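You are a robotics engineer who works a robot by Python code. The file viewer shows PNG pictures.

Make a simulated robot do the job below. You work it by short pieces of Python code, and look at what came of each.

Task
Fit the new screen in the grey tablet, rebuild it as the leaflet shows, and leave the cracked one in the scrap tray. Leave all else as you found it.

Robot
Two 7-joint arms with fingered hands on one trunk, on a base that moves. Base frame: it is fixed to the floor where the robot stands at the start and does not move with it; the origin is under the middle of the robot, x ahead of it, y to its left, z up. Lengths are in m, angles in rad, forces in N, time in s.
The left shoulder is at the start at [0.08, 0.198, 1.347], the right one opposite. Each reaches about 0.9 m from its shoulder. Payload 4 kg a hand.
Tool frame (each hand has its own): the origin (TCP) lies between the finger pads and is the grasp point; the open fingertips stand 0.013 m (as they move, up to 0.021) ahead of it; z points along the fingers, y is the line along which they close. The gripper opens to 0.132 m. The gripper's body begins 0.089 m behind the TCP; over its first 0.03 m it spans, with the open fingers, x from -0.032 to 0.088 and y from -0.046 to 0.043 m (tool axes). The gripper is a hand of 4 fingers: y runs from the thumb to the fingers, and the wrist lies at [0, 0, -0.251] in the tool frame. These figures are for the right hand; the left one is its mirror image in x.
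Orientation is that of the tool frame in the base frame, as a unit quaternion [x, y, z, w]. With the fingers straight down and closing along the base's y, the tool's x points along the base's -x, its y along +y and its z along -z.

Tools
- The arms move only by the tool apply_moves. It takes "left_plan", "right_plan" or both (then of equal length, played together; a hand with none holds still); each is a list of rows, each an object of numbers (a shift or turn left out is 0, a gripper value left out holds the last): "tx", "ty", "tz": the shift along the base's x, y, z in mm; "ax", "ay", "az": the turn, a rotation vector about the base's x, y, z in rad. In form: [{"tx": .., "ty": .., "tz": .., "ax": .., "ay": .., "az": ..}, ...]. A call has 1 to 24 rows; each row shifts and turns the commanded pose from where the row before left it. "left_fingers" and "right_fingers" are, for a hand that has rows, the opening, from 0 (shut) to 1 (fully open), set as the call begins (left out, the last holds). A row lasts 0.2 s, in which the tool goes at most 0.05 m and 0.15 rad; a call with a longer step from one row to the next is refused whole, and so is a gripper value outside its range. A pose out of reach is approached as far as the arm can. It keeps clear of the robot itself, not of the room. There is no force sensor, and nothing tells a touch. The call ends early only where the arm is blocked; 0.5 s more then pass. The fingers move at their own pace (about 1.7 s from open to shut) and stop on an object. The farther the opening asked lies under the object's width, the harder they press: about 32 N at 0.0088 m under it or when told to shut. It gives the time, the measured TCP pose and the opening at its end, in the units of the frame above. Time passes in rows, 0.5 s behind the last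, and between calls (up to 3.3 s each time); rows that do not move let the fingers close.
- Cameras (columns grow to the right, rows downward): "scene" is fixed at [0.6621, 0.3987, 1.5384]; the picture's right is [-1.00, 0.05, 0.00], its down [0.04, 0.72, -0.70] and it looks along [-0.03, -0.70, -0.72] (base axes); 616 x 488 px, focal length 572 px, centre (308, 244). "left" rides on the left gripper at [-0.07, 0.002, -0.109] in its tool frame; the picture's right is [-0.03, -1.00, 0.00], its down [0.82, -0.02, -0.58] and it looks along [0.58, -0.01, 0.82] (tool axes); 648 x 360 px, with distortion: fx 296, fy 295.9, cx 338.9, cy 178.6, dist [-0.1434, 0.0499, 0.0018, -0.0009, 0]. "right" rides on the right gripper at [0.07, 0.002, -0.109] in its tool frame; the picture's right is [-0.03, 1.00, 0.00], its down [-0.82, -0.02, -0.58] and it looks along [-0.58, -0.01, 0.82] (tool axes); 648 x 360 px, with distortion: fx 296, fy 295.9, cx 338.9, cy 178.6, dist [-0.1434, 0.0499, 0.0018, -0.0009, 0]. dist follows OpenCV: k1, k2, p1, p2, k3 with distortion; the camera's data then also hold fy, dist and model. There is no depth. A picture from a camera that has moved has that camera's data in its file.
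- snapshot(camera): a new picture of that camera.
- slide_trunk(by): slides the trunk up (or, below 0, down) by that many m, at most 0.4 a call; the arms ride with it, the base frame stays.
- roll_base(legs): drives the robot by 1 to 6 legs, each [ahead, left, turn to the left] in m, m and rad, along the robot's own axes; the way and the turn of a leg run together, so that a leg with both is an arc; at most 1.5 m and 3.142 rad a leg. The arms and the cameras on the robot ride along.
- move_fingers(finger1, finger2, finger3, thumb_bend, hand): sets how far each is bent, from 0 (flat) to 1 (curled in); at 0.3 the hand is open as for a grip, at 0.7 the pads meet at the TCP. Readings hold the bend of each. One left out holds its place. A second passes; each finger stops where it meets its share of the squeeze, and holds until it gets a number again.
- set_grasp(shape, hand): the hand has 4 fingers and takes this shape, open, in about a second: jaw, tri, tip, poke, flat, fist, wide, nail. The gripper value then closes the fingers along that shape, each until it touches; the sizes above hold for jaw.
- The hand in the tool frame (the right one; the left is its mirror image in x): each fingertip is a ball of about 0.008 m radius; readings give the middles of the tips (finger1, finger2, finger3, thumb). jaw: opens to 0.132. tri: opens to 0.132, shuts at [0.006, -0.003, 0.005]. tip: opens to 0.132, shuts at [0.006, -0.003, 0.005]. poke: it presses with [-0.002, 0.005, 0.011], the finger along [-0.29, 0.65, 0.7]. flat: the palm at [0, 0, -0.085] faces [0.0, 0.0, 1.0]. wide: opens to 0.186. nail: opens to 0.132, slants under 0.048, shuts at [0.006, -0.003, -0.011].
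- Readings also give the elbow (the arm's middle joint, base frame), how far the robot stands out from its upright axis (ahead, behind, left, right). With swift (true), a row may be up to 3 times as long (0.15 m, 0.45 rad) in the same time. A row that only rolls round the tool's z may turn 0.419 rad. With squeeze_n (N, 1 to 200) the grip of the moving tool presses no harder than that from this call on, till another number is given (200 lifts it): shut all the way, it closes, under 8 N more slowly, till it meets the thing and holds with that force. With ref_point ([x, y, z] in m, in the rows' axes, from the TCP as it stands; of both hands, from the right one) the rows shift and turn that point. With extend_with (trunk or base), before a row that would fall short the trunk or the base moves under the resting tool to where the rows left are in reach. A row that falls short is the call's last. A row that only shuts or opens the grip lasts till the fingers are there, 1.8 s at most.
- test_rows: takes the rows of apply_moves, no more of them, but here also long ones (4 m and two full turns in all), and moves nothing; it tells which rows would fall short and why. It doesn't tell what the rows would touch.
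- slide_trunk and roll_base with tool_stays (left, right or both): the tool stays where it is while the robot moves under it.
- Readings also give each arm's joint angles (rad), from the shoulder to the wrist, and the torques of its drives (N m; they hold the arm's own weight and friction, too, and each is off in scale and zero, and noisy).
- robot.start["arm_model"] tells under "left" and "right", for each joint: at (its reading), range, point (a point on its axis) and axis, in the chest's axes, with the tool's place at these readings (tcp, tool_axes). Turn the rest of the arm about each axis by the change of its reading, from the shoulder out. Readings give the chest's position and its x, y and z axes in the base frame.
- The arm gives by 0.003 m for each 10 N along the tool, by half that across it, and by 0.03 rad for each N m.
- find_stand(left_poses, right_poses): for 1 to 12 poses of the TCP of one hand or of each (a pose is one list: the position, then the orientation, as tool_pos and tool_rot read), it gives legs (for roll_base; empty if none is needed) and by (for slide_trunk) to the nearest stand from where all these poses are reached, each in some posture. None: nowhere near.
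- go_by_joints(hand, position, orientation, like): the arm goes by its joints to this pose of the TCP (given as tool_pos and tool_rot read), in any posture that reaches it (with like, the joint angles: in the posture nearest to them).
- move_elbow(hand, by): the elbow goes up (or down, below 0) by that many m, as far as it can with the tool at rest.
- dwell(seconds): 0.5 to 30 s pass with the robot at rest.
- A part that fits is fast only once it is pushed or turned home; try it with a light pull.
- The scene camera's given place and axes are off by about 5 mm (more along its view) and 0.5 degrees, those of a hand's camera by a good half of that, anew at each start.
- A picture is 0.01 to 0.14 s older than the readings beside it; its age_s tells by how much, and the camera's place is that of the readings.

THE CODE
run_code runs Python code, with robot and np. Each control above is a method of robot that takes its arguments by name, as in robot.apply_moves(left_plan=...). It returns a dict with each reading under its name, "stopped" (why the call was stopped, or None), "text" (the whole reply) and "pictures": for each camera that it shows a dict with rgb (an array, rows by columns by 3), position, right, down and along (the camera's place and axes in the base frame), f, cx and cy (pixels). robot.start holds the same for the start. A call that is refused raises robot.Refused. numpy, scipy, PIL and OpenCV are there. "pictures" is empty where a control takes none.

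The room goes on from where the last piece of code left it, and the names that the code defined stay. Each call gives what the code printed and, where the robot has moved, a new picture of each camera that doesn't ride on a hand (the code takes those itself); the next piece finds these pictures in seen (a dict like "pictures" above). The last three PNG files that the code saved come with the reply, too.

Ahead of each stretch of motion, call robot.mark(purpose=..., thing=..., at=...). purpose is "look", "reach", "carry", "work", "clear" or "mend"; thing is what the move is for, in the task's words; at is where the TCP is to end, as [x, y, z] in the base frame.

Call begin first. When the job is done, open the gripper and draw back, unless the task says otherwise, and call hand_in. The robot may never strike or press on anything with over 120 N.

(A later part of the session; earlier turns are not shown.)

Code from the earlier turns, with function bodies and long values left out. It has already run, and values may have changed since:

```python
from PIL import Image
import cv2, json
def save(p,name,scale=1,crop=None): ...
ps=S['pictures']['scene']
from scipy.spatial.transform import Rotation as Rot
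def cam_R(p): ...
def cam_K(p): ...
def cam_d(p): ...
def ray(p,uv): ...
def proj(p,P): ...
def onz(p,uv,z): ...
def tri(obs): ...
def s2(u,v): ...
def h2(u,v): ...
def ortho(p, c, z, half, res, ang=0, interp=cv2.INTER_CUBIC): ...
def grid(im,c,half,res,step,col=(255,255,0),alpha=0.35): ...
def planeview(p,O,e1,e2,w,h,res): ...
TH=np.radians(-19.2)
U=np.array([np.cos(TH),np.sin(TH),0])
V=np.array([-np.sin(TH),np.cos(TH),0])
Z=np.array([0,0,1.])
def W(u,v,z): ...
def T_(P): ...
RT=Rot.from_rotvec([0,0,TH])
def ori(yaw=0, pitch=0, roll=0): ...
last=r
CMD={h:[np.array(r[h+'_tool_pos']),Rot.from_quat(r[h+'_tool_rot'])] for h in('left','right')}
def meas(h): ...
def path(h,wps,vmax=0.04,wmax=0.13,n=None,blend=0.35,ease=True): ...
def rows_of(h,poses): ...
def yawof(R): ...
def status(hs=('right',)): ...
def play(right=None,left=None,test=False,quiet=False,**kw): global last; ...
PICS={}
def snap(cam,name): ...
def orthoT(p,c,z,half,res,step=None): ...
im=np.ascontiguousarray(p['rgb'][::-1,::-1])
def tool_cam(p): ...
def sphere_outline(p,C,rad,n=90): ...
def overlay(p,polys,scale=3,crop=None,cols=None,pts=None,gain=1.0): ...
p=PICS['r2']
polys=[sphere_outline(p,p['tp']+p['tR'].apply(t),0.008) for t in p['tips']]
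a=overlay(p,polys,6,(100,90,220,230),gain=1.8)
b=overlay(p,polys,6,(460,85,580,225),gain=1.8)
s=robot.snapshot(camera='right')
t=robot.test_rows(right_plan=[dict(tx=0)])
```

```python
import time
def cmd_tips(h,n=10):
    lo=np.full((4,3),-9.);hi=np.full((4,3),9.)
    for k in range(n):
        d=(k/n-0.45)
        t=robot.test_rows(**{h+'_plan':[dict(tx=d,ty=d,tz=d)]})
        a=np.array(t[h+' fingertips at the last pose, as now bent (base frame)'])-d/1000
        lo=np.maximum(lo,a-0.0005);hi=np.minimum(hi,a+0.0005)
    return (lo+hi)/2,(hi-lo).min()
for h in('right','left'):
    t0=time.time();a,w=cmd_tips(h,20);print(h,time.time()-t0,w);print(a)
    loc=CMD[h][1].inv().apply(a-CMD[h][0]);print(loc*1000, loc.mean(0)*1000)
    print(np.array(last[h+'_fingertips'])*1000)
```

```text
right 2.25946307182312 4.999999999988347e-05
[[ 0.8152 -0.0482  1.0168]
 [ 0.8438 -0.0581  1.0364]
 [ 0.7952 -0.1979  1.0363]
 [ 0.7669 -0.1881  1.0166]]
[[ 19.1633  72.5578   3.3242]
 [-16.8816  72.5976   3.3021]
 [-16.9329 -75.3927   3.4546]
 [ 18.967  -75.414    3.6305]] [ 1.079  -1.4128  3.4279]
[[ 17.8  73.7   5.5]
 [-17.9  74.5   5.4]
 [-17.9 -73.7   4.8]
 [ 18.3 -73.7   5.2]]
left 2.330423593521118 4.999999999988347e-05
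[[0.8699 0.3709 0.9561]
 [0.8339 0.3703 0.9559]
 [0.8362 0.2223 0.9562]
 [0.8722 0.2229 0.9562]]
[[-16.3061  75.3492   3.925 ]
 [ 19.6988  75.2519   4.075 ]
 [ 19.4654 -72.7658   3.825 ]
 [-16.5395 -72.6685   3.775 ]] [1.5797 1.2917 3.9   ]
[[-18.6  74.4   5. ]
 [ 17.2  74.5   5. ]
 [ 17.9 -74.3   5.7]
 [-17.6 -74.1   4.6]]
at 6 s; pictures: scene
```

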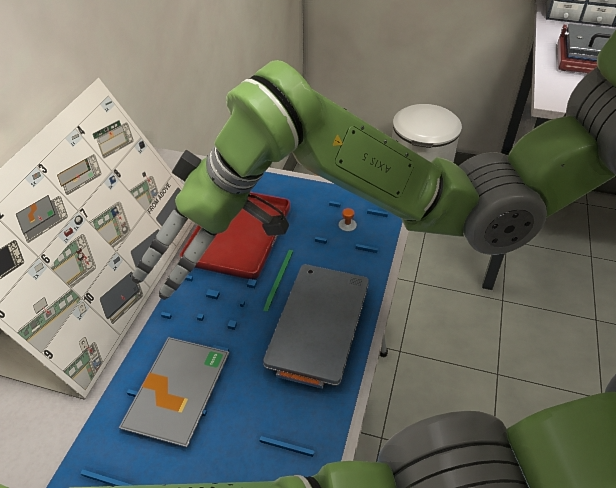

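```python
def resync(h,tips_nom):
    a,w=cmd_tips(h,20)
    Rf,_=Rot.align_vectors(a-a.mean(0),tips_nom-tips_nom.mean(0))
    pf=a.mean(0)-Rf.apply(tips_nom.mean(0))
    print(h,'shift',T_(pf-CMD[h][0])*1000,'rot',np.degrees(RT.inv().apply((Rf*CMD[h][1].inv()).as_rotvec())))
    CMD[h]=[pf,Rf]
TN=np.array([[.018,.074,.005],[-.018,.074,.005],[-.018,-.074,.005],[.018,-.074,.005]])
resync('right',TN); resync('left',TN*[-1,1,1])
PICS['r2']['cp'],PICS['r2']['cR']=CMD['right'][0].copy(),CMD['right'][1]
PICS['l2']['cp'],PICS['l2']['cR']=CMD['left'][0].copy(),CMD['left'][1]
_snap=snap
def snap(cam,name):
    p=_snap(cam,name)
    if cam!='scene': p['cp'],p['cR']=CMD[cam][0].copy(),CMD[cam][1]; p['q']=last[cam+'_joint angles']; p['w']=last[cam+'_grip_width']
    return p
pR=path('right',[(W(0.633,0.07,0.93),ori(90))])
t=play(pR,test=True)
if 'short' not in t['text']:
    robot.mark(purpose='reach',thing='back cover of the grey tablet',at=W(0.633,0.07,0.93).tolist())
    play(pR)
    p=snap('right','r3'); save(p,'a.png',2.5)
```

```text
right shift [-1.7727 -1.4206  0.7233] rot [ 0.0485 -0.1577  0.0885]
left shift [-1.9416  0.6751  1.1   ] rot [-0.0182 -0.1761  0.094 ]
every row is in reach
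right fingertips at the last pose, as now bent (base frame): [[0.545, -0.135, 0.925], [0.556, -0.101, 0.925], [0.696, -0.15, 0.925], [0.684, -0.184, 0.925]]
right uvz [0.6333 0.0701 0.9306] err mm [0.2841 0.0632 0.6   ] yaw 89.82 lean [0. 0.] rot err [ 0.    0.   -0.18] w 0.1319 bend [0.3, 0.3, 0.3, 0.3]
   q [-0.298, -0.574, 1.253, 1.281, 2.107, 2.562, -0.738] tau [0.58, 9.99, 16.16, 4.98, -0.12, 0.09, -0.04] elbow [ 0.3473 -0.0154  1.103 ]
   t 9.4 stopped None
at 9 s; pictures: scene, a.png
```

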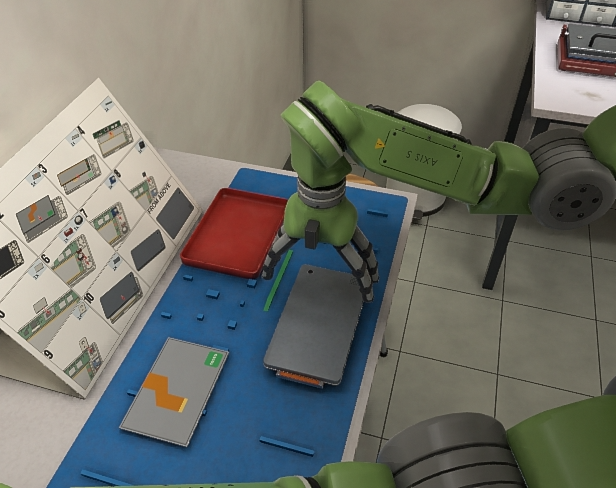

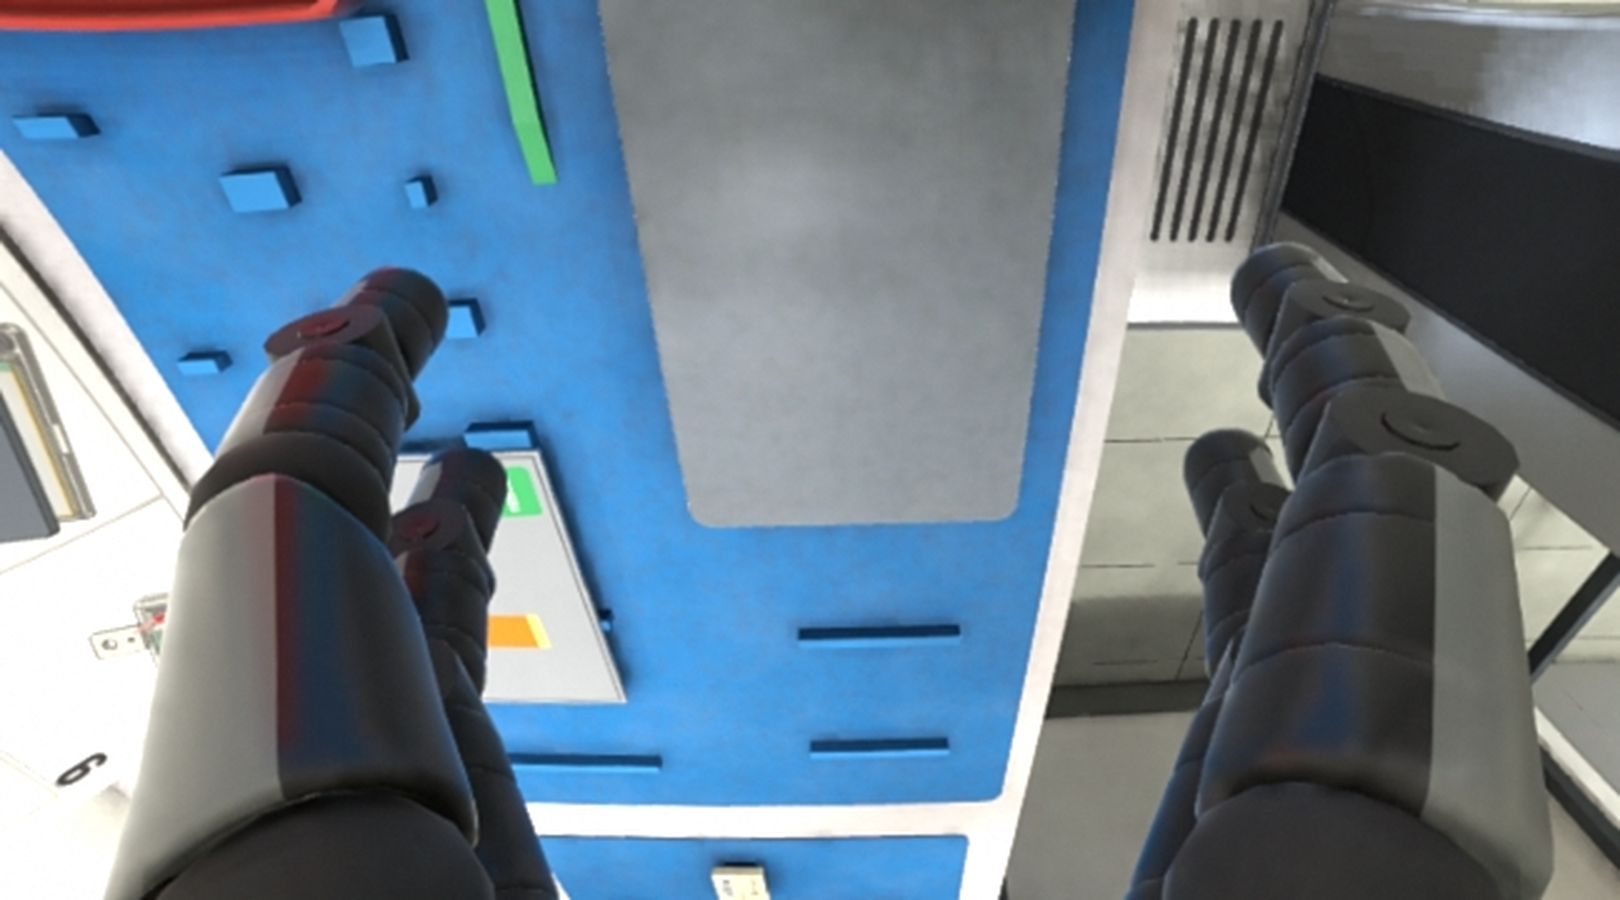

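```python
PICS['s3']=dict(seen['scene'],cam='scene')
print(tool_cam(PICS['r3']))
save(orthoT(PICS['r3'],(0.72,0.2),0.808,(0.2,0.24),0.0003,0.02),'a.png')
save(orthoT(PICS['r1'],(0.72,-0.04),0.808,(0.2,0.26),0.0003,0.02),'b.png')
```

```text
(array([ 0.0707,  0.0008, -0.1086]), array([[-0.0239,  0.9998, -0.0006],
       [-0.8163, -0.0199, -0.5773],
       [-0.5771, -0.0134,  0.8166]]))
at 9 s; pictures: a.png, b.png
```

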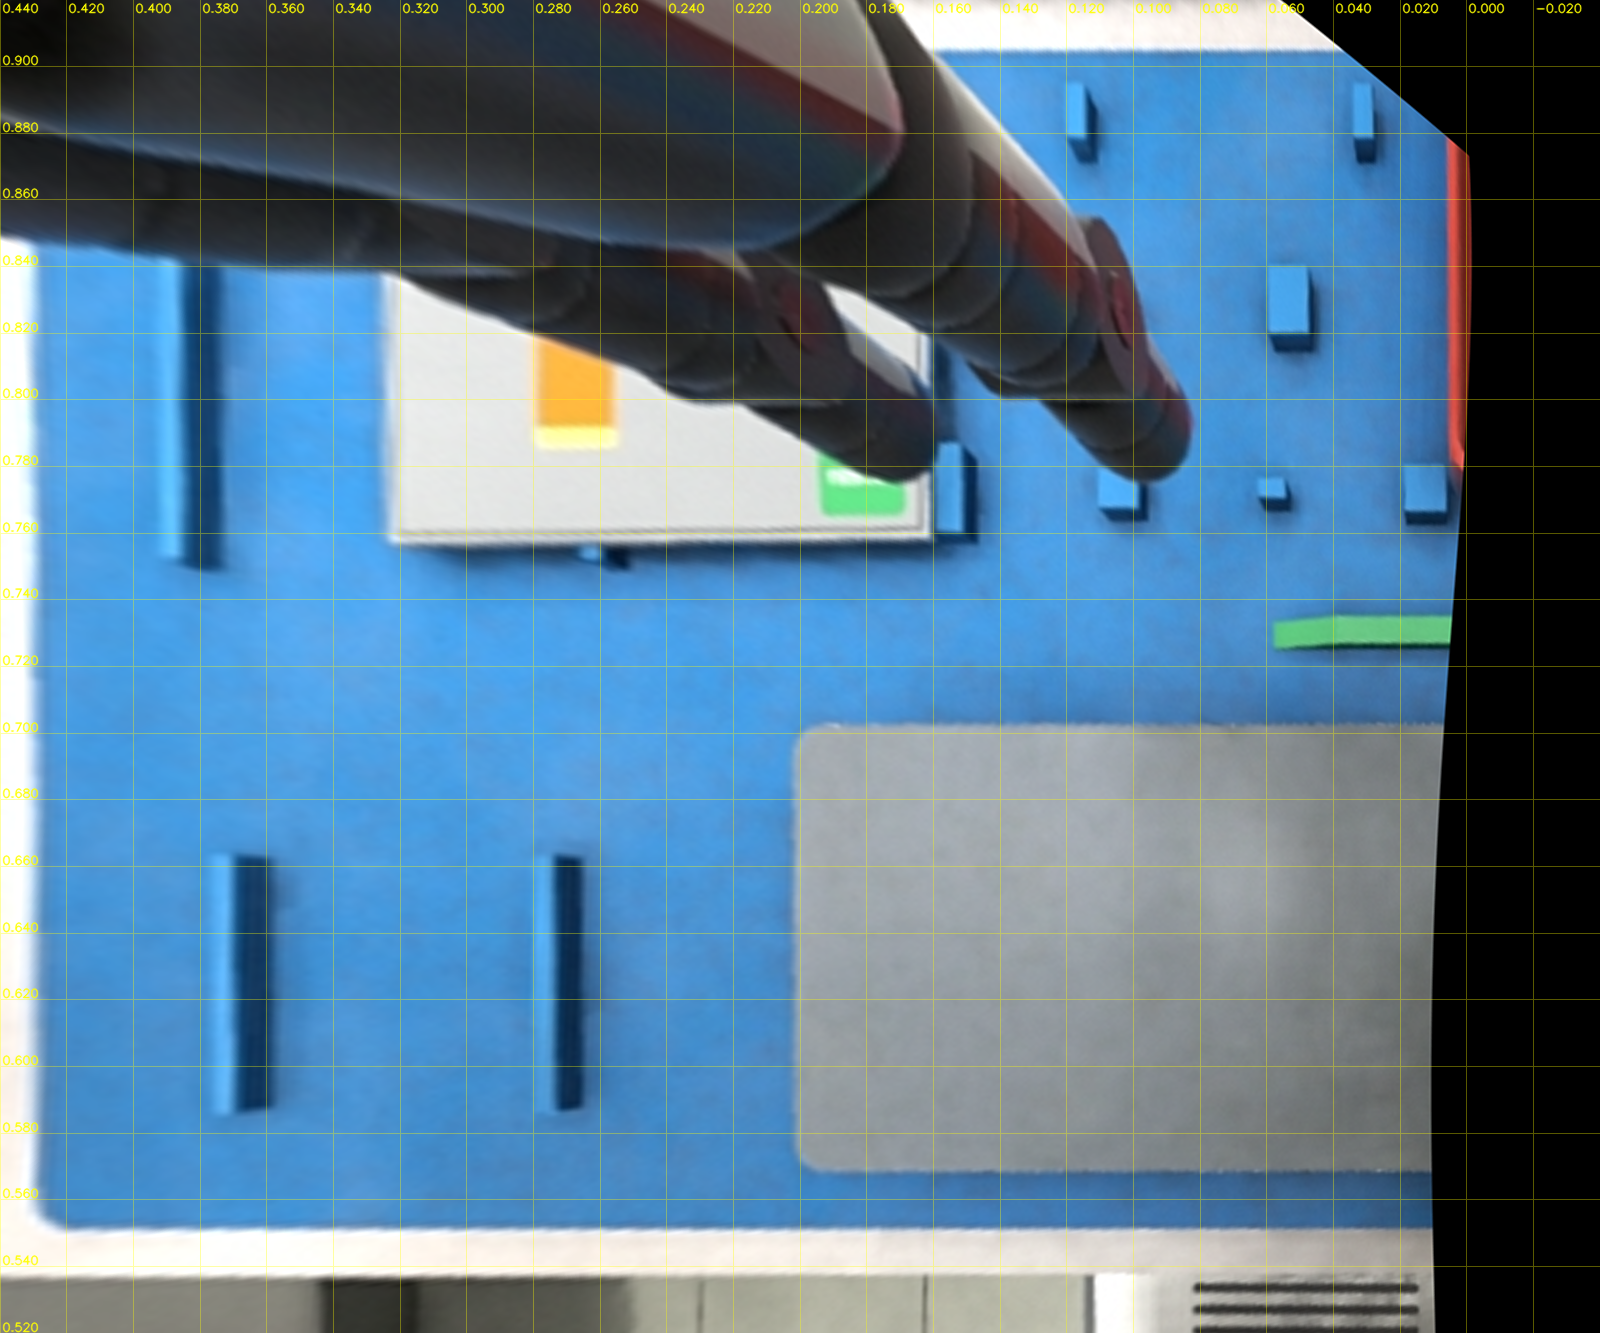

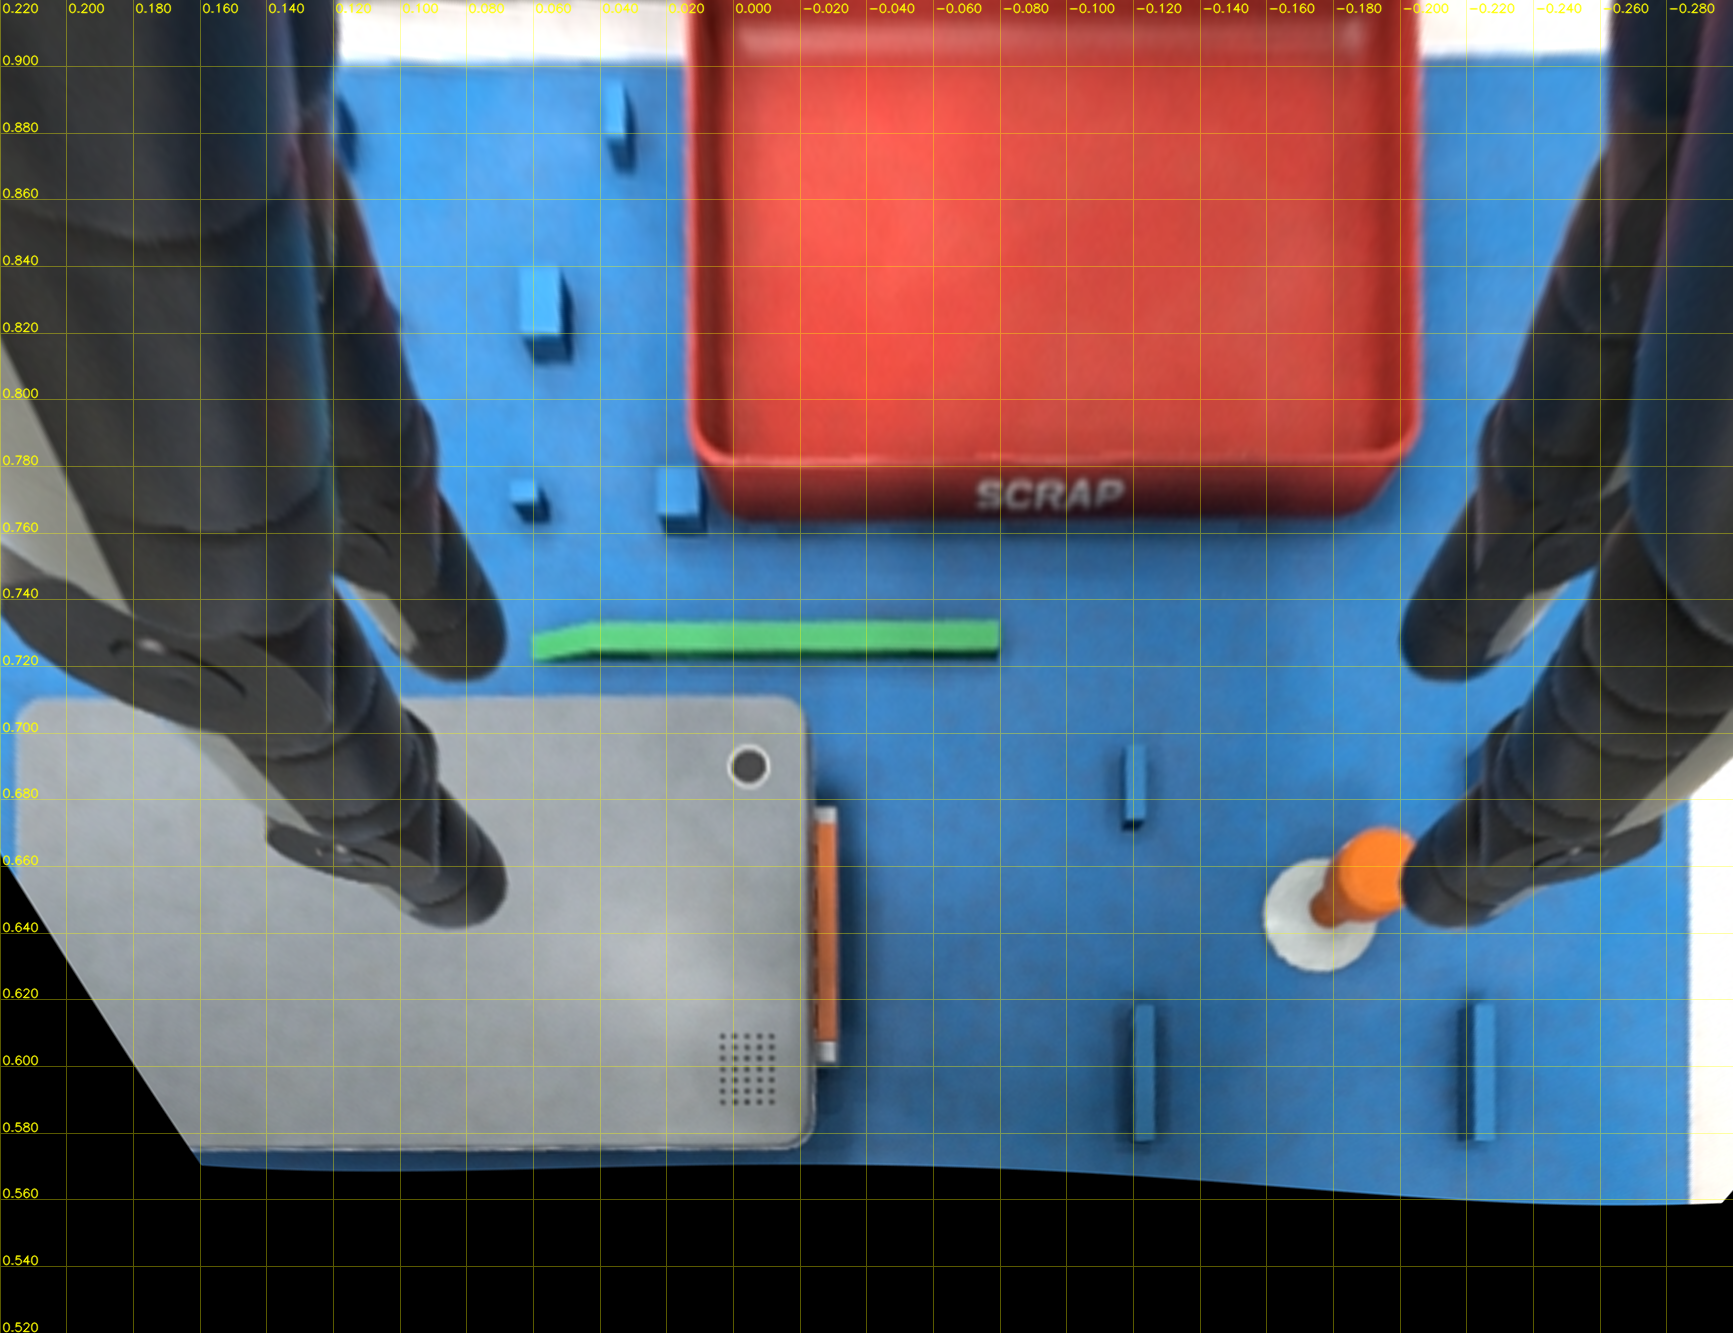

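```python
from scipy.optimize import least_squares
from scipy.ndimage import map_coordinates, gaussian_filter, binary_dilation, binary_opening, label as cclabel
RTm=RT.as_matrix()
def avgmount(keys):
    Rs=Rot.concatenate([Rot.from_matrix(tool_cam(PICS[k])[1].T) for k in keys]); return Rs.mean()
MOUNT0={'right':(np.array([0.07,0.002,-0.109]),avgmount(['r0','r1','r2','r3'])),'left':(np.array([-0.07,0.002,-0.109]),avgmount(['l0','l1','l2']))}
def prior_pose(p):
    h=p['cam']; mp,mR=MOUNT0[h]
    Rc=Rot.from_matrix(cam_R(p).T)*mR.inv(); pc=np.array(p['position'])-Rc.apply(mp)
    ps_=[pc,p['tp']];Rs=[Rc,p['tR']];w=[1,1]
    if 'cp' in p and not p.get('contact'): ps_.append(p['cp']);Rs.append(p['cR']);w.append(6)
    wr=[1,0.7,0.5][:len(w)]
    return np.average(ps_,0,w),Rot.concatenate(Rs).mean(wr)
PAR={};SIG={};PRI={}
def par(n,v,s): PAR[n]=float(v);PRI[n]=float(v);SIG[n]=s
for h in('right','left','scene'):
    for i in range(6): par(f'm_{h}{i}',0,([.003]*3+[.005]*3)[i]*(2.2 if h=='scene' else 1))
def addview(k,sp=0.0006,sr=0.0015):
    p=PICS[k]
    if p['cam']!='scene':
        p['pp'],p['pR']=prior_pose(p)
        for i in range(6): par(f'v_{k}_{i}',0,sp if i<3 else sr)
def toolpose(k,P=PAR):
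    p=PICS[k]; d=np.array([P.get(f'v_{k}_{i}',0) for i in range(6)])
    if 'pp' not in p: p['pp'],p['pR']=prior_pose(p)
    return p['pp']+d[:3],cv2.Rodrigues(d[3:])[0]@p['pR'].as_matrix()
S0R=Rot.from_matrix(cam_R(ps).T).as_matrix()
def campose(k,P=PAR):
    p=PICS[k];h=p['cam'];m=np.array([P[f'm_{h}{i}'] for i in range(6)])
    if h=='scene': return np.array(ps['position'])+m[:3],S0R@cv2.Rodrigues(m[3:])[0]
    tp,tR=toolpose(k,P); mp,mR=MOUNT0[h]
    return tp+tR@(mp+m[:3]),tR@mR.as_matrix()@cv2.Rodrigues(m[3:])[0]
def cal(k):
    p=dict(PICS[k]);o,R=campose(k);p['position']=o;p['right'],p['down'],p['along']=R.T;return p
# boxes in the table frame
BOX={}
def box(n,u,v,hu,hv,z,yaw='yaw',zb=None,s=0.02,trim=0.0015,pol=1,edges='abcd'):
    for a,b in zip(('u','v','hu','hv'),(u,v,hu,hv)): par(n+'_'+a,b,s)
    if not isinstance(z,str): par(n+'_z',z,s); z=n+'_z'
    if not isinstance(yaw,str): par(n+'_yaw',yaw,0.05); yaw=n+'_yaw'
    BOX[n]=dict(z=z,yaw=yaw,zb=zb,trim=trim,pol=pol,edges=edges)
EDG={'a':((1,-1),(1,1)),'b':((1,1),(-1,1)),'c':((-1,1),(-1,-1)),'d':((-1,-1),(1,-1))} # a:u+ b:v+ c:u- d:v-
def edge3(n,e,P=PAR,trim=0):
    B=BOX[n];y=P[B['yaw']]+TH;a=np.array([np.cos(y),np.sin(y),0]);b=np.array([-np.sin(y),np.cos(y),0])
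    c=P[n+'_u']*U+P[n+'_v']*V+P[B['z'] if e.islower() else B['zb']]*Z
    q=[c+s*P[n+'_hu']*a+t*P[n+'_hv']*b for s,t in EDG[e.lower()]]
    if trim: d=(q[1]-q[0])/np.linalg.norm(q[1]-q[0]); q=[q[0]+d*trim,q[1]-d*trim]
    return q[0],q[1],{'a':a,'b':b,'c':-a,'d':-b}[e.lower()]
def undist(p,uv): return cv2.undistortPointsIter(np.array(uv,float).reshape(-1,1,2),cam_K(p),cam_d(p),None,None,(3,100,1e-10)).reshape(-1,2)
def fingermask(k,thr=95):
    im=PICS[k]['rgb'].astype(int); m=np.zeros(im.shape[:2],np.uint8)
    return m
MASK={}
mr=np.zeros((360,648),np.uint8)
for poly in ([(36,360),(75,195),(104,132),(140,105),(165,104),(182,120),(172,170),(200,176),(207,200),(200,270),(226,360)],[(447,360),(478,260),(470,185),(485,168),(502,168),(502,135),(488,115),(505,94),(530,96),(568,122),(570,152),(612,180),(625,360)]):
    cv2.fillPoly(mr,[np.array(poly)],1)
ml=np.zeros((360,648),np.uint8)
for poly in ([(85,360),(83,180),(105,150),(118,125),(158,99),(182,102),(192,120),(182,170),(210,178),(208,270),(240,360)],[(440,360),(472,260),(466,185),(480,176),(498,178),(498,148),(488,125),(505,107),(530,110),(562,135),(590,200),(603,360)]):
    cv2.fillPoly(ml,[np.array(poly)],1)
for k,p in PICS.items(): MASK[k]={'right':mr,'left':ml}.get(p['cam'],np.zeros(p['rgb'].shape[:2],np.uint8))
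def find_edge(k,P0,P1,nrm,rng=3,pol=0,step=2.5,chan=None,minmag=3,p=None):
    p=p or cal(k); im=p['rgb'].astype(float)
    g=im.mean(2) if chan is None else im@np.array(chan,float)
    ts=np.linspace(0,1,400);uv=proj(p,P0+ts[:,None]*(P1-P0));H,Wd=g.shape
    ok=(uv[:,0]>4)&(uv[:,0]<Wd-5)&(uv[:,1]>4)&(uv[:,1]<H-5)
    if ok.sum()<2: return np.zeros((0,2))
    ts=ts[ok];uv=uv[ok];s=np.concatenate([[0],np.cumsum(np.linalg.norm(np.diff(uv,axis=0),axis=1))])
    n=int(min(max(1,s[-1]/step),40));tt=np.interp((np.arange(n)+.5)/n*s[-1],s,ts);out=[]
    offs=np.arange(-rng-1,rng+1.01,0.125)
    for t in tt:
        X=P0+t*(P1-P0);q=proj(p,[X,X+1e-3*(P1-P0),X+1e-4*nrm]);tg=q[1]-q[0];tg/=np.linalg.norm(tg);nn=np.array([-tg[1],tg[0]])
        if nn@(q[2]-q[0])<0: nn=-nn
        if k in MASK and MASK[k][int(q[0][1]+.5),int(q[0][0]+.5)]: continue
        pts=q[0]+offs[None,:,None]*nn+np.array([-1,-.5,0,.5,1])[:,None,None]*tg
        pr_=map_coordinates(g,[pts[...,1],pts[...,0]],order=1,mode='nearest').mean(0)
        d=-(np.gradient(gaussian_filter(pr_,4,mode='nearest'))*8)
        d=d*pol if pol else np.abs(d)
        i=8+np.argmax(d[8:-8])
        if d[i]<minmag or i in(8,len(d)-9): continue
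        de=0.5*(d[i-1]-d[i+1])/(d[i-1]-2*d[i]+d[i+1]+1e-9)
        out.append(q[0]+(offs[i]+de*0.125)*nn)
    return np.array(out).reshape(-1,2)
EOBS={};POBS=[]
def observe(k,n,edges=None,rng=3,pol=None,chan=None,w=1.0,trim=None):
    B=BOX[n];o=campose(k)[0];p=cal(k)
    if edges is None:
        edges=B['edges']
        if B['zb']: edges+=''.join(e.upper() for e in B['edges'] if (lambda q:(o-q[0])@q[2]/(o[2]-q[0][2])>0.4)(edge3(n,e)))
    for e in edges:
        P0,P1,nr=edge3(n,e,trim=B['trim'] if trim is None else trim)
        pl_=(B['pol'] if e.islower() else -B['pol']) if pol is None else pol
        uv=find_edge(k,P0,P1,nr,rng,pl_,chan=chan or B.get('chan'),p=p)
        if len(uv): EOBS[(k,n,e)]=(uv,undist(p,uv),w/np.sqrt(1+len(uv)/4))
        else: EOBS.pop((k,n,e),None)
def pt(n,P,s=0.03):
    for a,b in zip('uvz',P): par(n+'_'+a,b,s)
def eres(key,P,cp):
    k,n,e=key;uv,x,w=EOBS[key];o,R=cp[k];P0,P1,nr=edge3(n,e,P)
    l=np.cross(R.T@(P0-o),R.T@(P1-o));l/=np.hypot(l[0],l[1])
    return (x@l[:2]+l[2])*PICS[k]['f']
EXTRA=[]
def solve(free=None,keys=None,pts=None,spx=0.3,verbose=True):
    names=list(PAR) if free is None else [n for n in PAR if any(n.startswith(f) for f in free)]
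    keys=list(EOBS) if keys is None else keys; pts=POBS if pts is None else pts
    x0=np.array([PAR[n] for n in names]);sg=np.array([SIG[n] for n in names]);pri=np.array([PRI[n] for n in names])
    ks=set([q[0] for q in keys]+[q[0] for q in pts]); PX=[undist(PICS[k],[uv])[0] for k,n,uv,s in pts]
    def f(x):
        P=dict(PAR);P.update(zip(names,x*1e-3));cp={k:campose(k,P) for k in ks};r=[]
        for key in keys:
            e=eres(key,P,cp)/spx; r.append(np.sign(e)*np.sqrt(2*2.0*np.log1p(e*e/4))*EOBS[key][2])
        for (k,n,uv,s),xx in zip(pts,PX):
            o,R=cp[k];c=R.T@(W(P[n+'_u'],P[n+'_v'],P[n+'_z'])-o);r.append((c[:2]/c[2]-xx)*PICS[k]['f']/s)
        r.append((x*1e-3-pri)/sg)
        for g in EXTRA: r.append(np.atleast_1d(g(P)))
        return np.concatenate(r)
    so=least_squares(f,x0*1e3,method='lm',diff_step=None,max_nfev=12*(len(names)+1),xtol=1e-6,ftol=1e-5)
    PAR.update(zip(names,so.x*1e-3));C=np.linalg.inv(so.jac.T@so.jac)
    global SD; SD=dict(zip(names,np.sqrt(np.diag(C))))
    if verbose: print('cost',so.cost,'n',len(so.fun))
def show(*pre):
    for q in pre: print(q,' '.join('%s=%.1f(%.1f)'%(n[len(q):],PAR[n]*1e3,SD.get(n,0)) for n in PAR if n.startswith(q)))
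def drawmodel(k,names=None,scale=2,crop=None,obs=True,gain=1):
    p=cal(k);polys=[]
    for n in names or BOX:
        for e in BOX[n]['edges']:
            P0,P1,_=edge3(n,e);uv=proj(p,P0+np.linspace(0,1,30)[:,None]*(P1-P0));uv=uv[uv[:,0]>-1e3]
            if len(uv)>1: polys.append(uv)
    im=overlay(p,polys,scale,crop,gain=gain)
    if obs:
        c0=np.array(crop[:2]) if crop else 0
        for (kk,n,e),(uv,_,_) in EOBS.items():
            if kk==k and (names is None or n in names):
                for q in uv: q=(q-c0+.5)*scale-.5; cv2.circle(im,(int(q[0]*16),int(q[1]*16)),20,(255,255,0),-1,cv2.LINE_AA,4)
    return im
addview('r0',0.0015,0.002);addview('r1',0.001);addview('r2');addview('r3');addview('l1',0.001);addview('l2')
par('yaw',0,0.02);par('zm',0.802,0.02);par('zr',0.809,0.02)
box('mat',0.728,0.073,0.179,0.36,'zm',trim=0.02,pol=-1);BOX['mat']['chan']=[1,0,0]
box('cov',0.633,0.077,0.058,0.1025,0.836,trim=0.01);BOX['cov']['chan']=[1,0,0]
box('new',0.808,0.241,0.051,0.080,0.812,yaw=0.0,trim=0.003);BOX['new']['chan']=[1,0,0]
for n,a in dict(cA=(0.623,0.275,0.038,0.003),cB=(0.623,0.370,0.038,0.003),bA=(0.598,-0.124,0.020,0.003),bB=(0.598,-0.226,0.020,0.003),pA=(0.685,-0.122,0.011,0.003),k1=(0.829,0.055,0.010,0.006),k2=(0.773,0.0145,0.007,0.006),k3=(0.887,0.033,0.0085,0.003),k4=(0.773,0.060,0.003,0.004)).items():
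    box(n,*a,'zr',zb='zm',trim=0.001);BOX[n]['chan']=[0,0.5,0.5]
pt('hole',(0.673,-0.012,0.836));pt('spk',(0.595,-0.012,0.836));pt('gend',(0.729,-0.08,0.806));pt('gtip',(0.728,0.058,0.803))
POBS+=[('s0','hole',s2(776,680),.4),('r0','hole',h2(681,589),.4),('r1','hole',h2(809.5,299),.4),('l1','hole',h2(1275,26),.5),
       ('s0','spk',s2(890,704),.6),('r0','spk',h2(731,503),.5),('r1','spk',h2(832.5,85),.4),('l1','spk',h2(1180,201),.5),
       ('s0','gend',s2(727,626),1),('r0','gend',h2(557,577),1),('r1','gend',h2(646,374),.7),
       ('s0','gtip',s2(665,776),1),('r1','gtip',h2(934,361),.7),('r3','gtip',s2(545,183),.7)]
t0=time.time();solve(free=['m_','v_','hole','spk','gend','gtip']);print(time.time()-t0)
show('m_right','m_left','m_scene','hole','spk','gend','gtip')
save(drawmodel('s0',scale=3,crop=(40,150,430,488)),'a.png');save(drawmodel('r3'),'b.png');save(drawmodel('r1'),'c.png')
```

```text
cost 2.8257299941364282 n 94
0.129899263381958
m_right 0=-3.2(1.3) 1=0.6(1.6) 2=1.9(2.4) 3=0.5(4.3) 4=2.8(4.3) 5=-0.9(4.3)
m_left 0=-0.8(2.0) 1=-0.2(2.3) 2=-1.1(2.4) 3=1.7(4.5) 4=0.3(4.4) 5=1.2(4.6)
m_scene 0=1.0(5.5) 1=-0.8(5.6) 2=2.8(5.8) 3=8.9(5.9) 4=-2.9(5.9) 5=3.5(8.1)
hole _u=672.2(1.4) _v=-10.9(1.3) _z=839.8(3.1)
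spk _u=595.0(1.0) _v=-10.5(1.2) _z=840.2(3.0)
gend _u=727.8(2.3) _v=-77.1(1.7) _z=810.3(3.7)
gtip _u=726.1(1.8) _v=61.6(1.3) _z=807.5(3.5)
at 9 s; pictures: a.png, b.png, c.png
```

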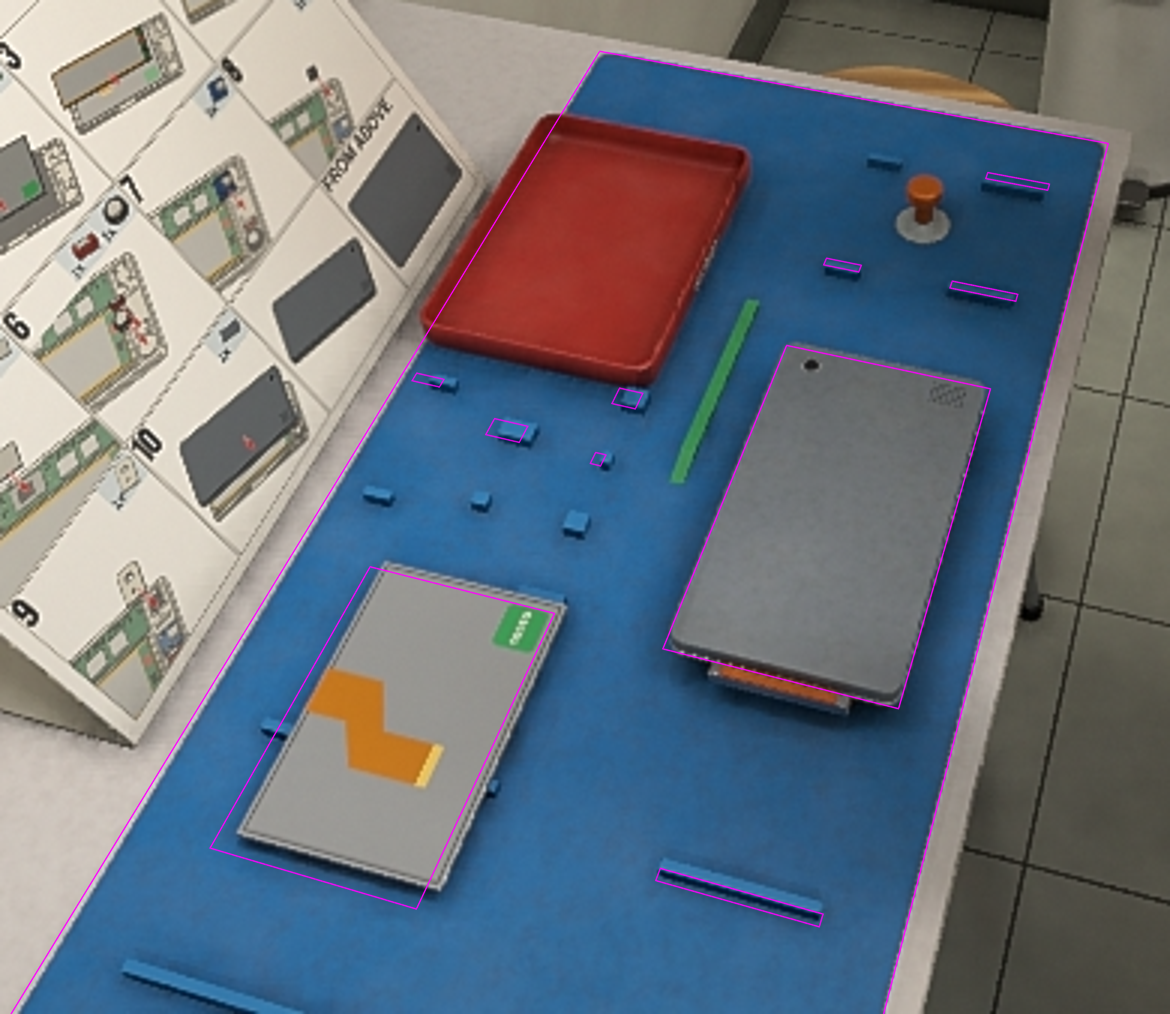

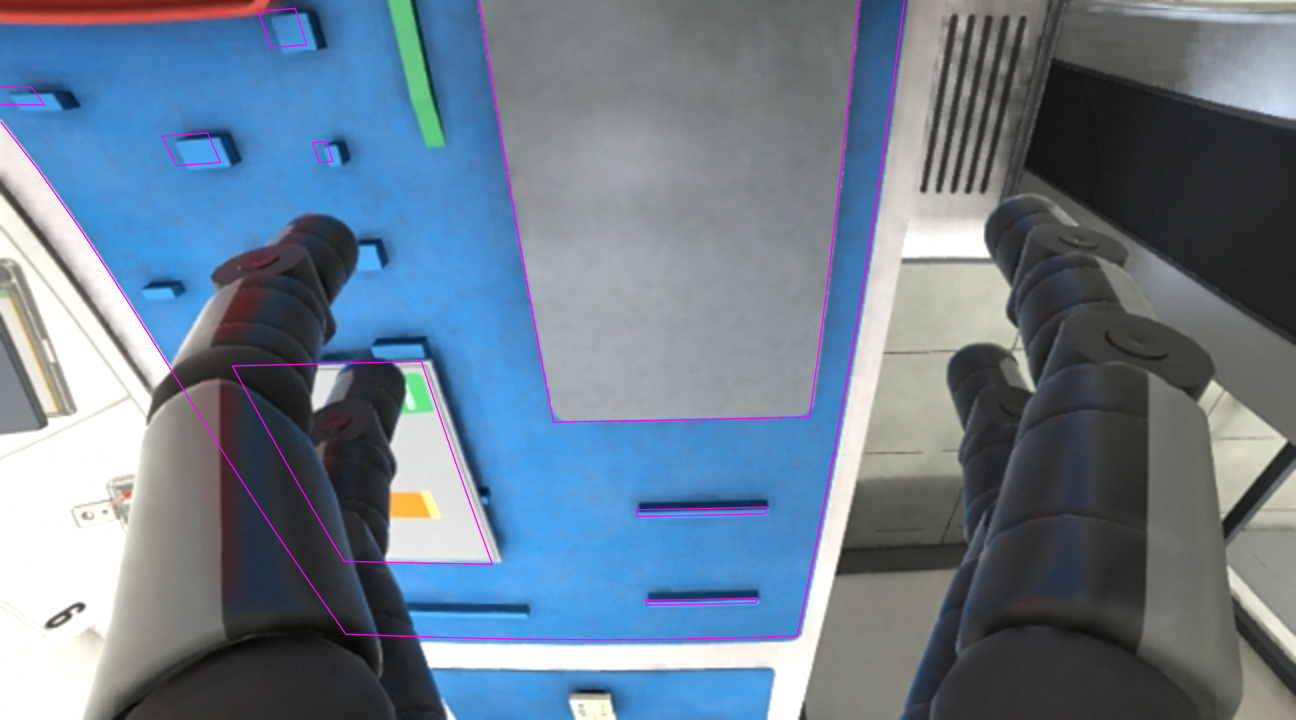

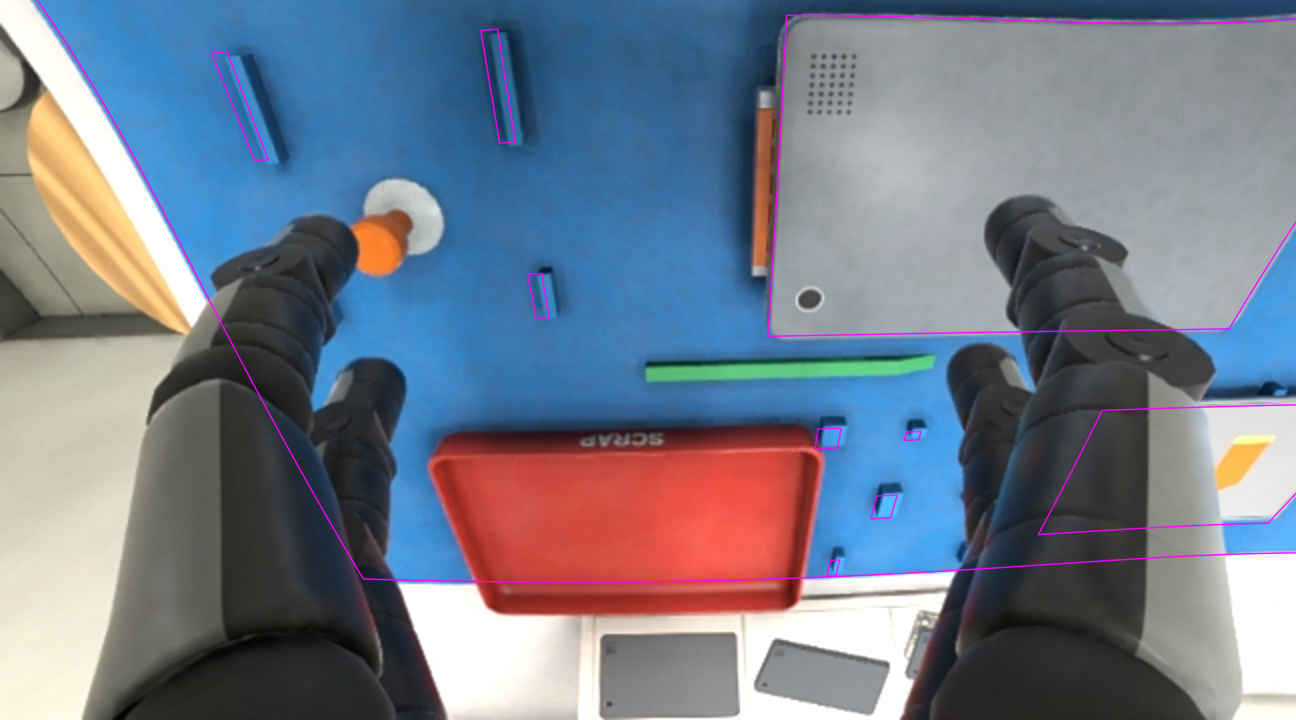

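```python
picks=dict(k1=[('s0',s2(532,732)),('r1',h2(888,505)),('r3',s2(253,191))],k2=[('s0',s2(629,706)),('r1',h2(833,435)),('r3',s2(366,43))],
 k3=[('s0',s2(470,692)),('r1',h2(838,562)),('r3',s2(46,127))],k4=[('s0',s2(606,757)),('r1',h2(917,432)),('r3',s2(417,194))],
 cA=[('s0',s2(717,1112)),('r3',s2(879,640)),('l1',h2(619,96))],cB=[('r3',s2(879,753)),('l1',h2(428,98))],
 bA=[('s0',s2(917,618)),('r1',h2(507,88)),('r0',h2(521,421))],bB=[('s0',s2(944,531)),('r1',h2(255,110))],pA=[('s0',s2(802,598)),('r1',h2(547,296)),('r0',h2(504,524))])
tmp=[]
for n,o in picks.items():
    pt('t'+n,(PAR[n+'_u'],PAR[n+'_v'],0.812)); tmp+=[(k,'t'+n,uv,0.8) for k,uv in o]
pt('tn1',(0.757,0.16,0.815));pt('tn2',(0.757,0.32,0.815))
tmp+=[('s0','tn1',s2(573,879),.8),('r3','tn1',s2(540,451),.8),('s0','tn2',s2(468,1114),.8),('r3','tn2',s2(626,701),.8),('l2','tn2',h2(1155,262),.8)]
solve(free=['m_','v_','hole','spk','gend','gtip','t'],pts=POBS+tmp)
show('m_right','m_left','m_scene','hole','spk',*['t'+n for n in picks],'tn1','tn2')
for n in picks: PAR[n+'_u']=PAR['t'+n+'_u'];PAR[n+'_v']=PAR['t'+n+'_v']
PAR['zr']=np.median([PAR['t'+n+'_z'] for n in picks]);PAR['zm']=PAR['zr']-0.007;PAR['cov_z']=PAR['hole_z']
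zn=(PAR['tn1_z']+PAR['tn2_z'])/2
cs=np.array([T_(onz(cal('s0'),s2(*q),zn)) for q in((421,844),(573,879),(468,1114),(300,1070))]);print(cs)
PAR['new_u'],PAR['new_v'],PAR['new_z']=cs.mean(0);PAR['new_hu']=(cs[0,0]+cs[3,0]-cs[1,0]-cs[2,0])/4;PAR['new_hv']=(cs[2,1]+cs[3,1]-cs[0,1]-cs[1,1])/4
for n in [n for n in PAR if n.startswith('t')]: del PAR[n]
def obs_all(rng):
    for k,ns in dict(s0='k1 k2 k3 k4 cA bA bB pA',r0='bA pA k1 k2 k4',r1='k1 k2 k3 k4 bA bB pA',r3='k1 k2 k3 k4 cA cB',l1='cA cB').items():
        for n in ns.split(): observe(k,n,rng=min(rng,2),w=0.6)
    for k,e in dict(s0='bcd',r0='c',r1='d',r3='bc',l1='c',l2='bc').items(): observe(k,'mat',e if k!='s0' else 'cd',rng=rng+2)
    for k,e in dict(s0='ad',r0='a',r1='ab',r3='abc',l1='cd').items(): observe(k,'cov',e,rng=rng)
    for k,e in dict(s0='ad',r3='b',r1='a').items(): observe(k,'new',e,rng=rng)
for rng in(3,2,1.5):
    obs_all(rng);t0=time.time();solve();print(time.time()-t0)
show('m_right','m_left','m_scene','v_r1','v_r3','yaw','zm','zr','mat_','cov_','new_','hole','spk',*[n+'_' for n in picks])
save(drawmodel('s0',scale=3,crop=(40,150,430,488)),'a.png');save(drawmodel('r3'),'b.png');save(drawmodel('r1'),'c.png')
```

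```text
cost 7.095126697681812 n 187
m_right 0=-2.4(1.2) 1=0.4(1.3) 2=2.7(2.2) 3=-0.4(3.4) 4=0.8(3.5) 5=1.7(3.2)
m_left 0=0.3(1.8) 1=-0.4(1.9) 2=-1.0(2.2) 3=1.1(4.4) 4=0.7(4.2) 5=0.8(3.5)
m_scene 0=3.4(4.4) 1=5.1(4.1) 2=8.2(4.9) 3=9.7(5.2) 4=-0.2(4.6) 5=4.8(4.2)
hole _u=671.8(1.2) _v=-11.7(1.0) _z=839.1(2.5)
spk _u=594.4(0.9) _v=-11.1(0.9) _z=839.7(2.5)
tk1 _u=822.5(1.9) _v=54.5(1.2) _z=811.9(2.8)
tk2 _u=768.3(1.7) _v=15.4(1.1) _z=811.3(2.9)
tk3 _u=877.5(2.3) _v=33.0(1.3) _z=811.2(2.8)
tk4 _u=768.0(1.6) _v=60.0(1.2) _z=810.6(2.8)
tcA _u=623.4(1.2) _v=272.9(1.6) _z=810.2(2.7)
tcB _u=623.4(1.4) _v=366.6(2.7) _z=811.0(3.4)
tbA _u=596.8(1.2) _v=-119.7(1.4) _z=813.1(2.9)
tbB _u=597.6(1.8) _v=-219.7(5.9) _z=810.0(7.8)
tpA _u=682.6(1.7) _v=-117.8(1.4) _z=811.4(3.0)
tn1 _u=751.0(1.5) _v=157.8(1.5) _z=814.4(2.7)
tn2 _u=750.8(1.4) _v=312.6(1.7) _z=814.1(2.5)
[[0.8523 0.1594 0.8142]
 [0.7519 0.1575 0.8142]
 [0.7504 0.3123 0.8142]
 [0.8495 0.3147 0.8142]]
cost 29.17482509220043 n 1550
25.78464698791504
cost 30.17696128161722 n 1581
10.090639591217041
cost 29.234986262632926 n 1613
10.39926552772522
m_right 0=-3.4(0.8) 1=0.4(0.9) 2=3.2(2.0) 3=2.8(1.4) 4=2.8(2.0) 5=1.4(2.2)
m_left 0=-0.6(1.6) 1=0.3(1.6) 2=-1.3(2.1) 3=0.5(2.6) 4=-0.4(3.0) 5=-0.7(2.3)
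m_scene 0=0.4(2.4) 1=5.6(2.3) 2=8.5(3.2) 3=7.5(2.3) 4=-3.6(2.5) 5=3.5(2.2)
v_r1 _0=0.1(0.9) _1=-0.5(0.9) _2=-1.1(0.6) _3=0.2(1.3) _4=0.1(1.3) _5=-0.4(1.1)
v_r3 _0=-0.1(0.6) _1=0.1(0.6) _2=0.4(0.5) _3=0.6(1.3) _4=-0.5(1.3) _5=-0.1(1.2)
yaw =1.4(2.5)
zm =801.8(2.2)
zr =809.4(2.2)
mat_ u=727.4(14.1) v=75.9(1.0) hu=179.7(14.1) hv=362.1(1.2)
cov_ u=632.8(0.8) v=75.8(0.8) hu=57.8(0.3) hv=101.5(0.5) z=836.9(2.2)
new_ u=804.6(14.2) v=237.8(1.2) hu=47.6(14.2) hv=78.2(1.0) z=813.1(2.4) yaw=12.2(5.7)
hole _u=672.2(0.9) _v=-11.3(0.9) _z=837.2(2.2)
spk _u=594.8(0.8) _v=-10.7(0.8) _z=837.9(2.2)
k1_ u=823.6(1.3) v=56.1(1.0) hu=9.9(0.2) hv=5.9(0.1)
k2_ u=768.4(1.1) v=15.8(1.0) hu=6.8(0.1) hv=6.1(0.1)
k3_ u=878.9(1.5) v=34.2(1.1) hu=7.9(0.2) hv=2.8(0.1)
k4_ u=768.4(1.1) v=61.1(0.9) hu=2.9(0.2) hv=3.9(0.2)
cA_ u=622.1(1.0) v=274.7(1.0) hu=37.9(0.3) hv=2.8(0.1)
cB_ u=622.0(1.1) v=368.9(1.3) hu=38.1(0.3) hv=2.9(0.2)
bA_ u=598.7(0.9) v=-120.1(1.0) hu=19.8(0.2) hv=2.9(0.1)
bB_ u=598.5(1.1) v=-219.3(1.4) hu=19.8(0.3) hv=2.9(0.1)
pA_ u=683.6(1.1) v=-117.5(1.1) hu=10.8(0.3) hv=2.7(0.2)
at 9 s; pictures: a.png, b.png, c.png
```

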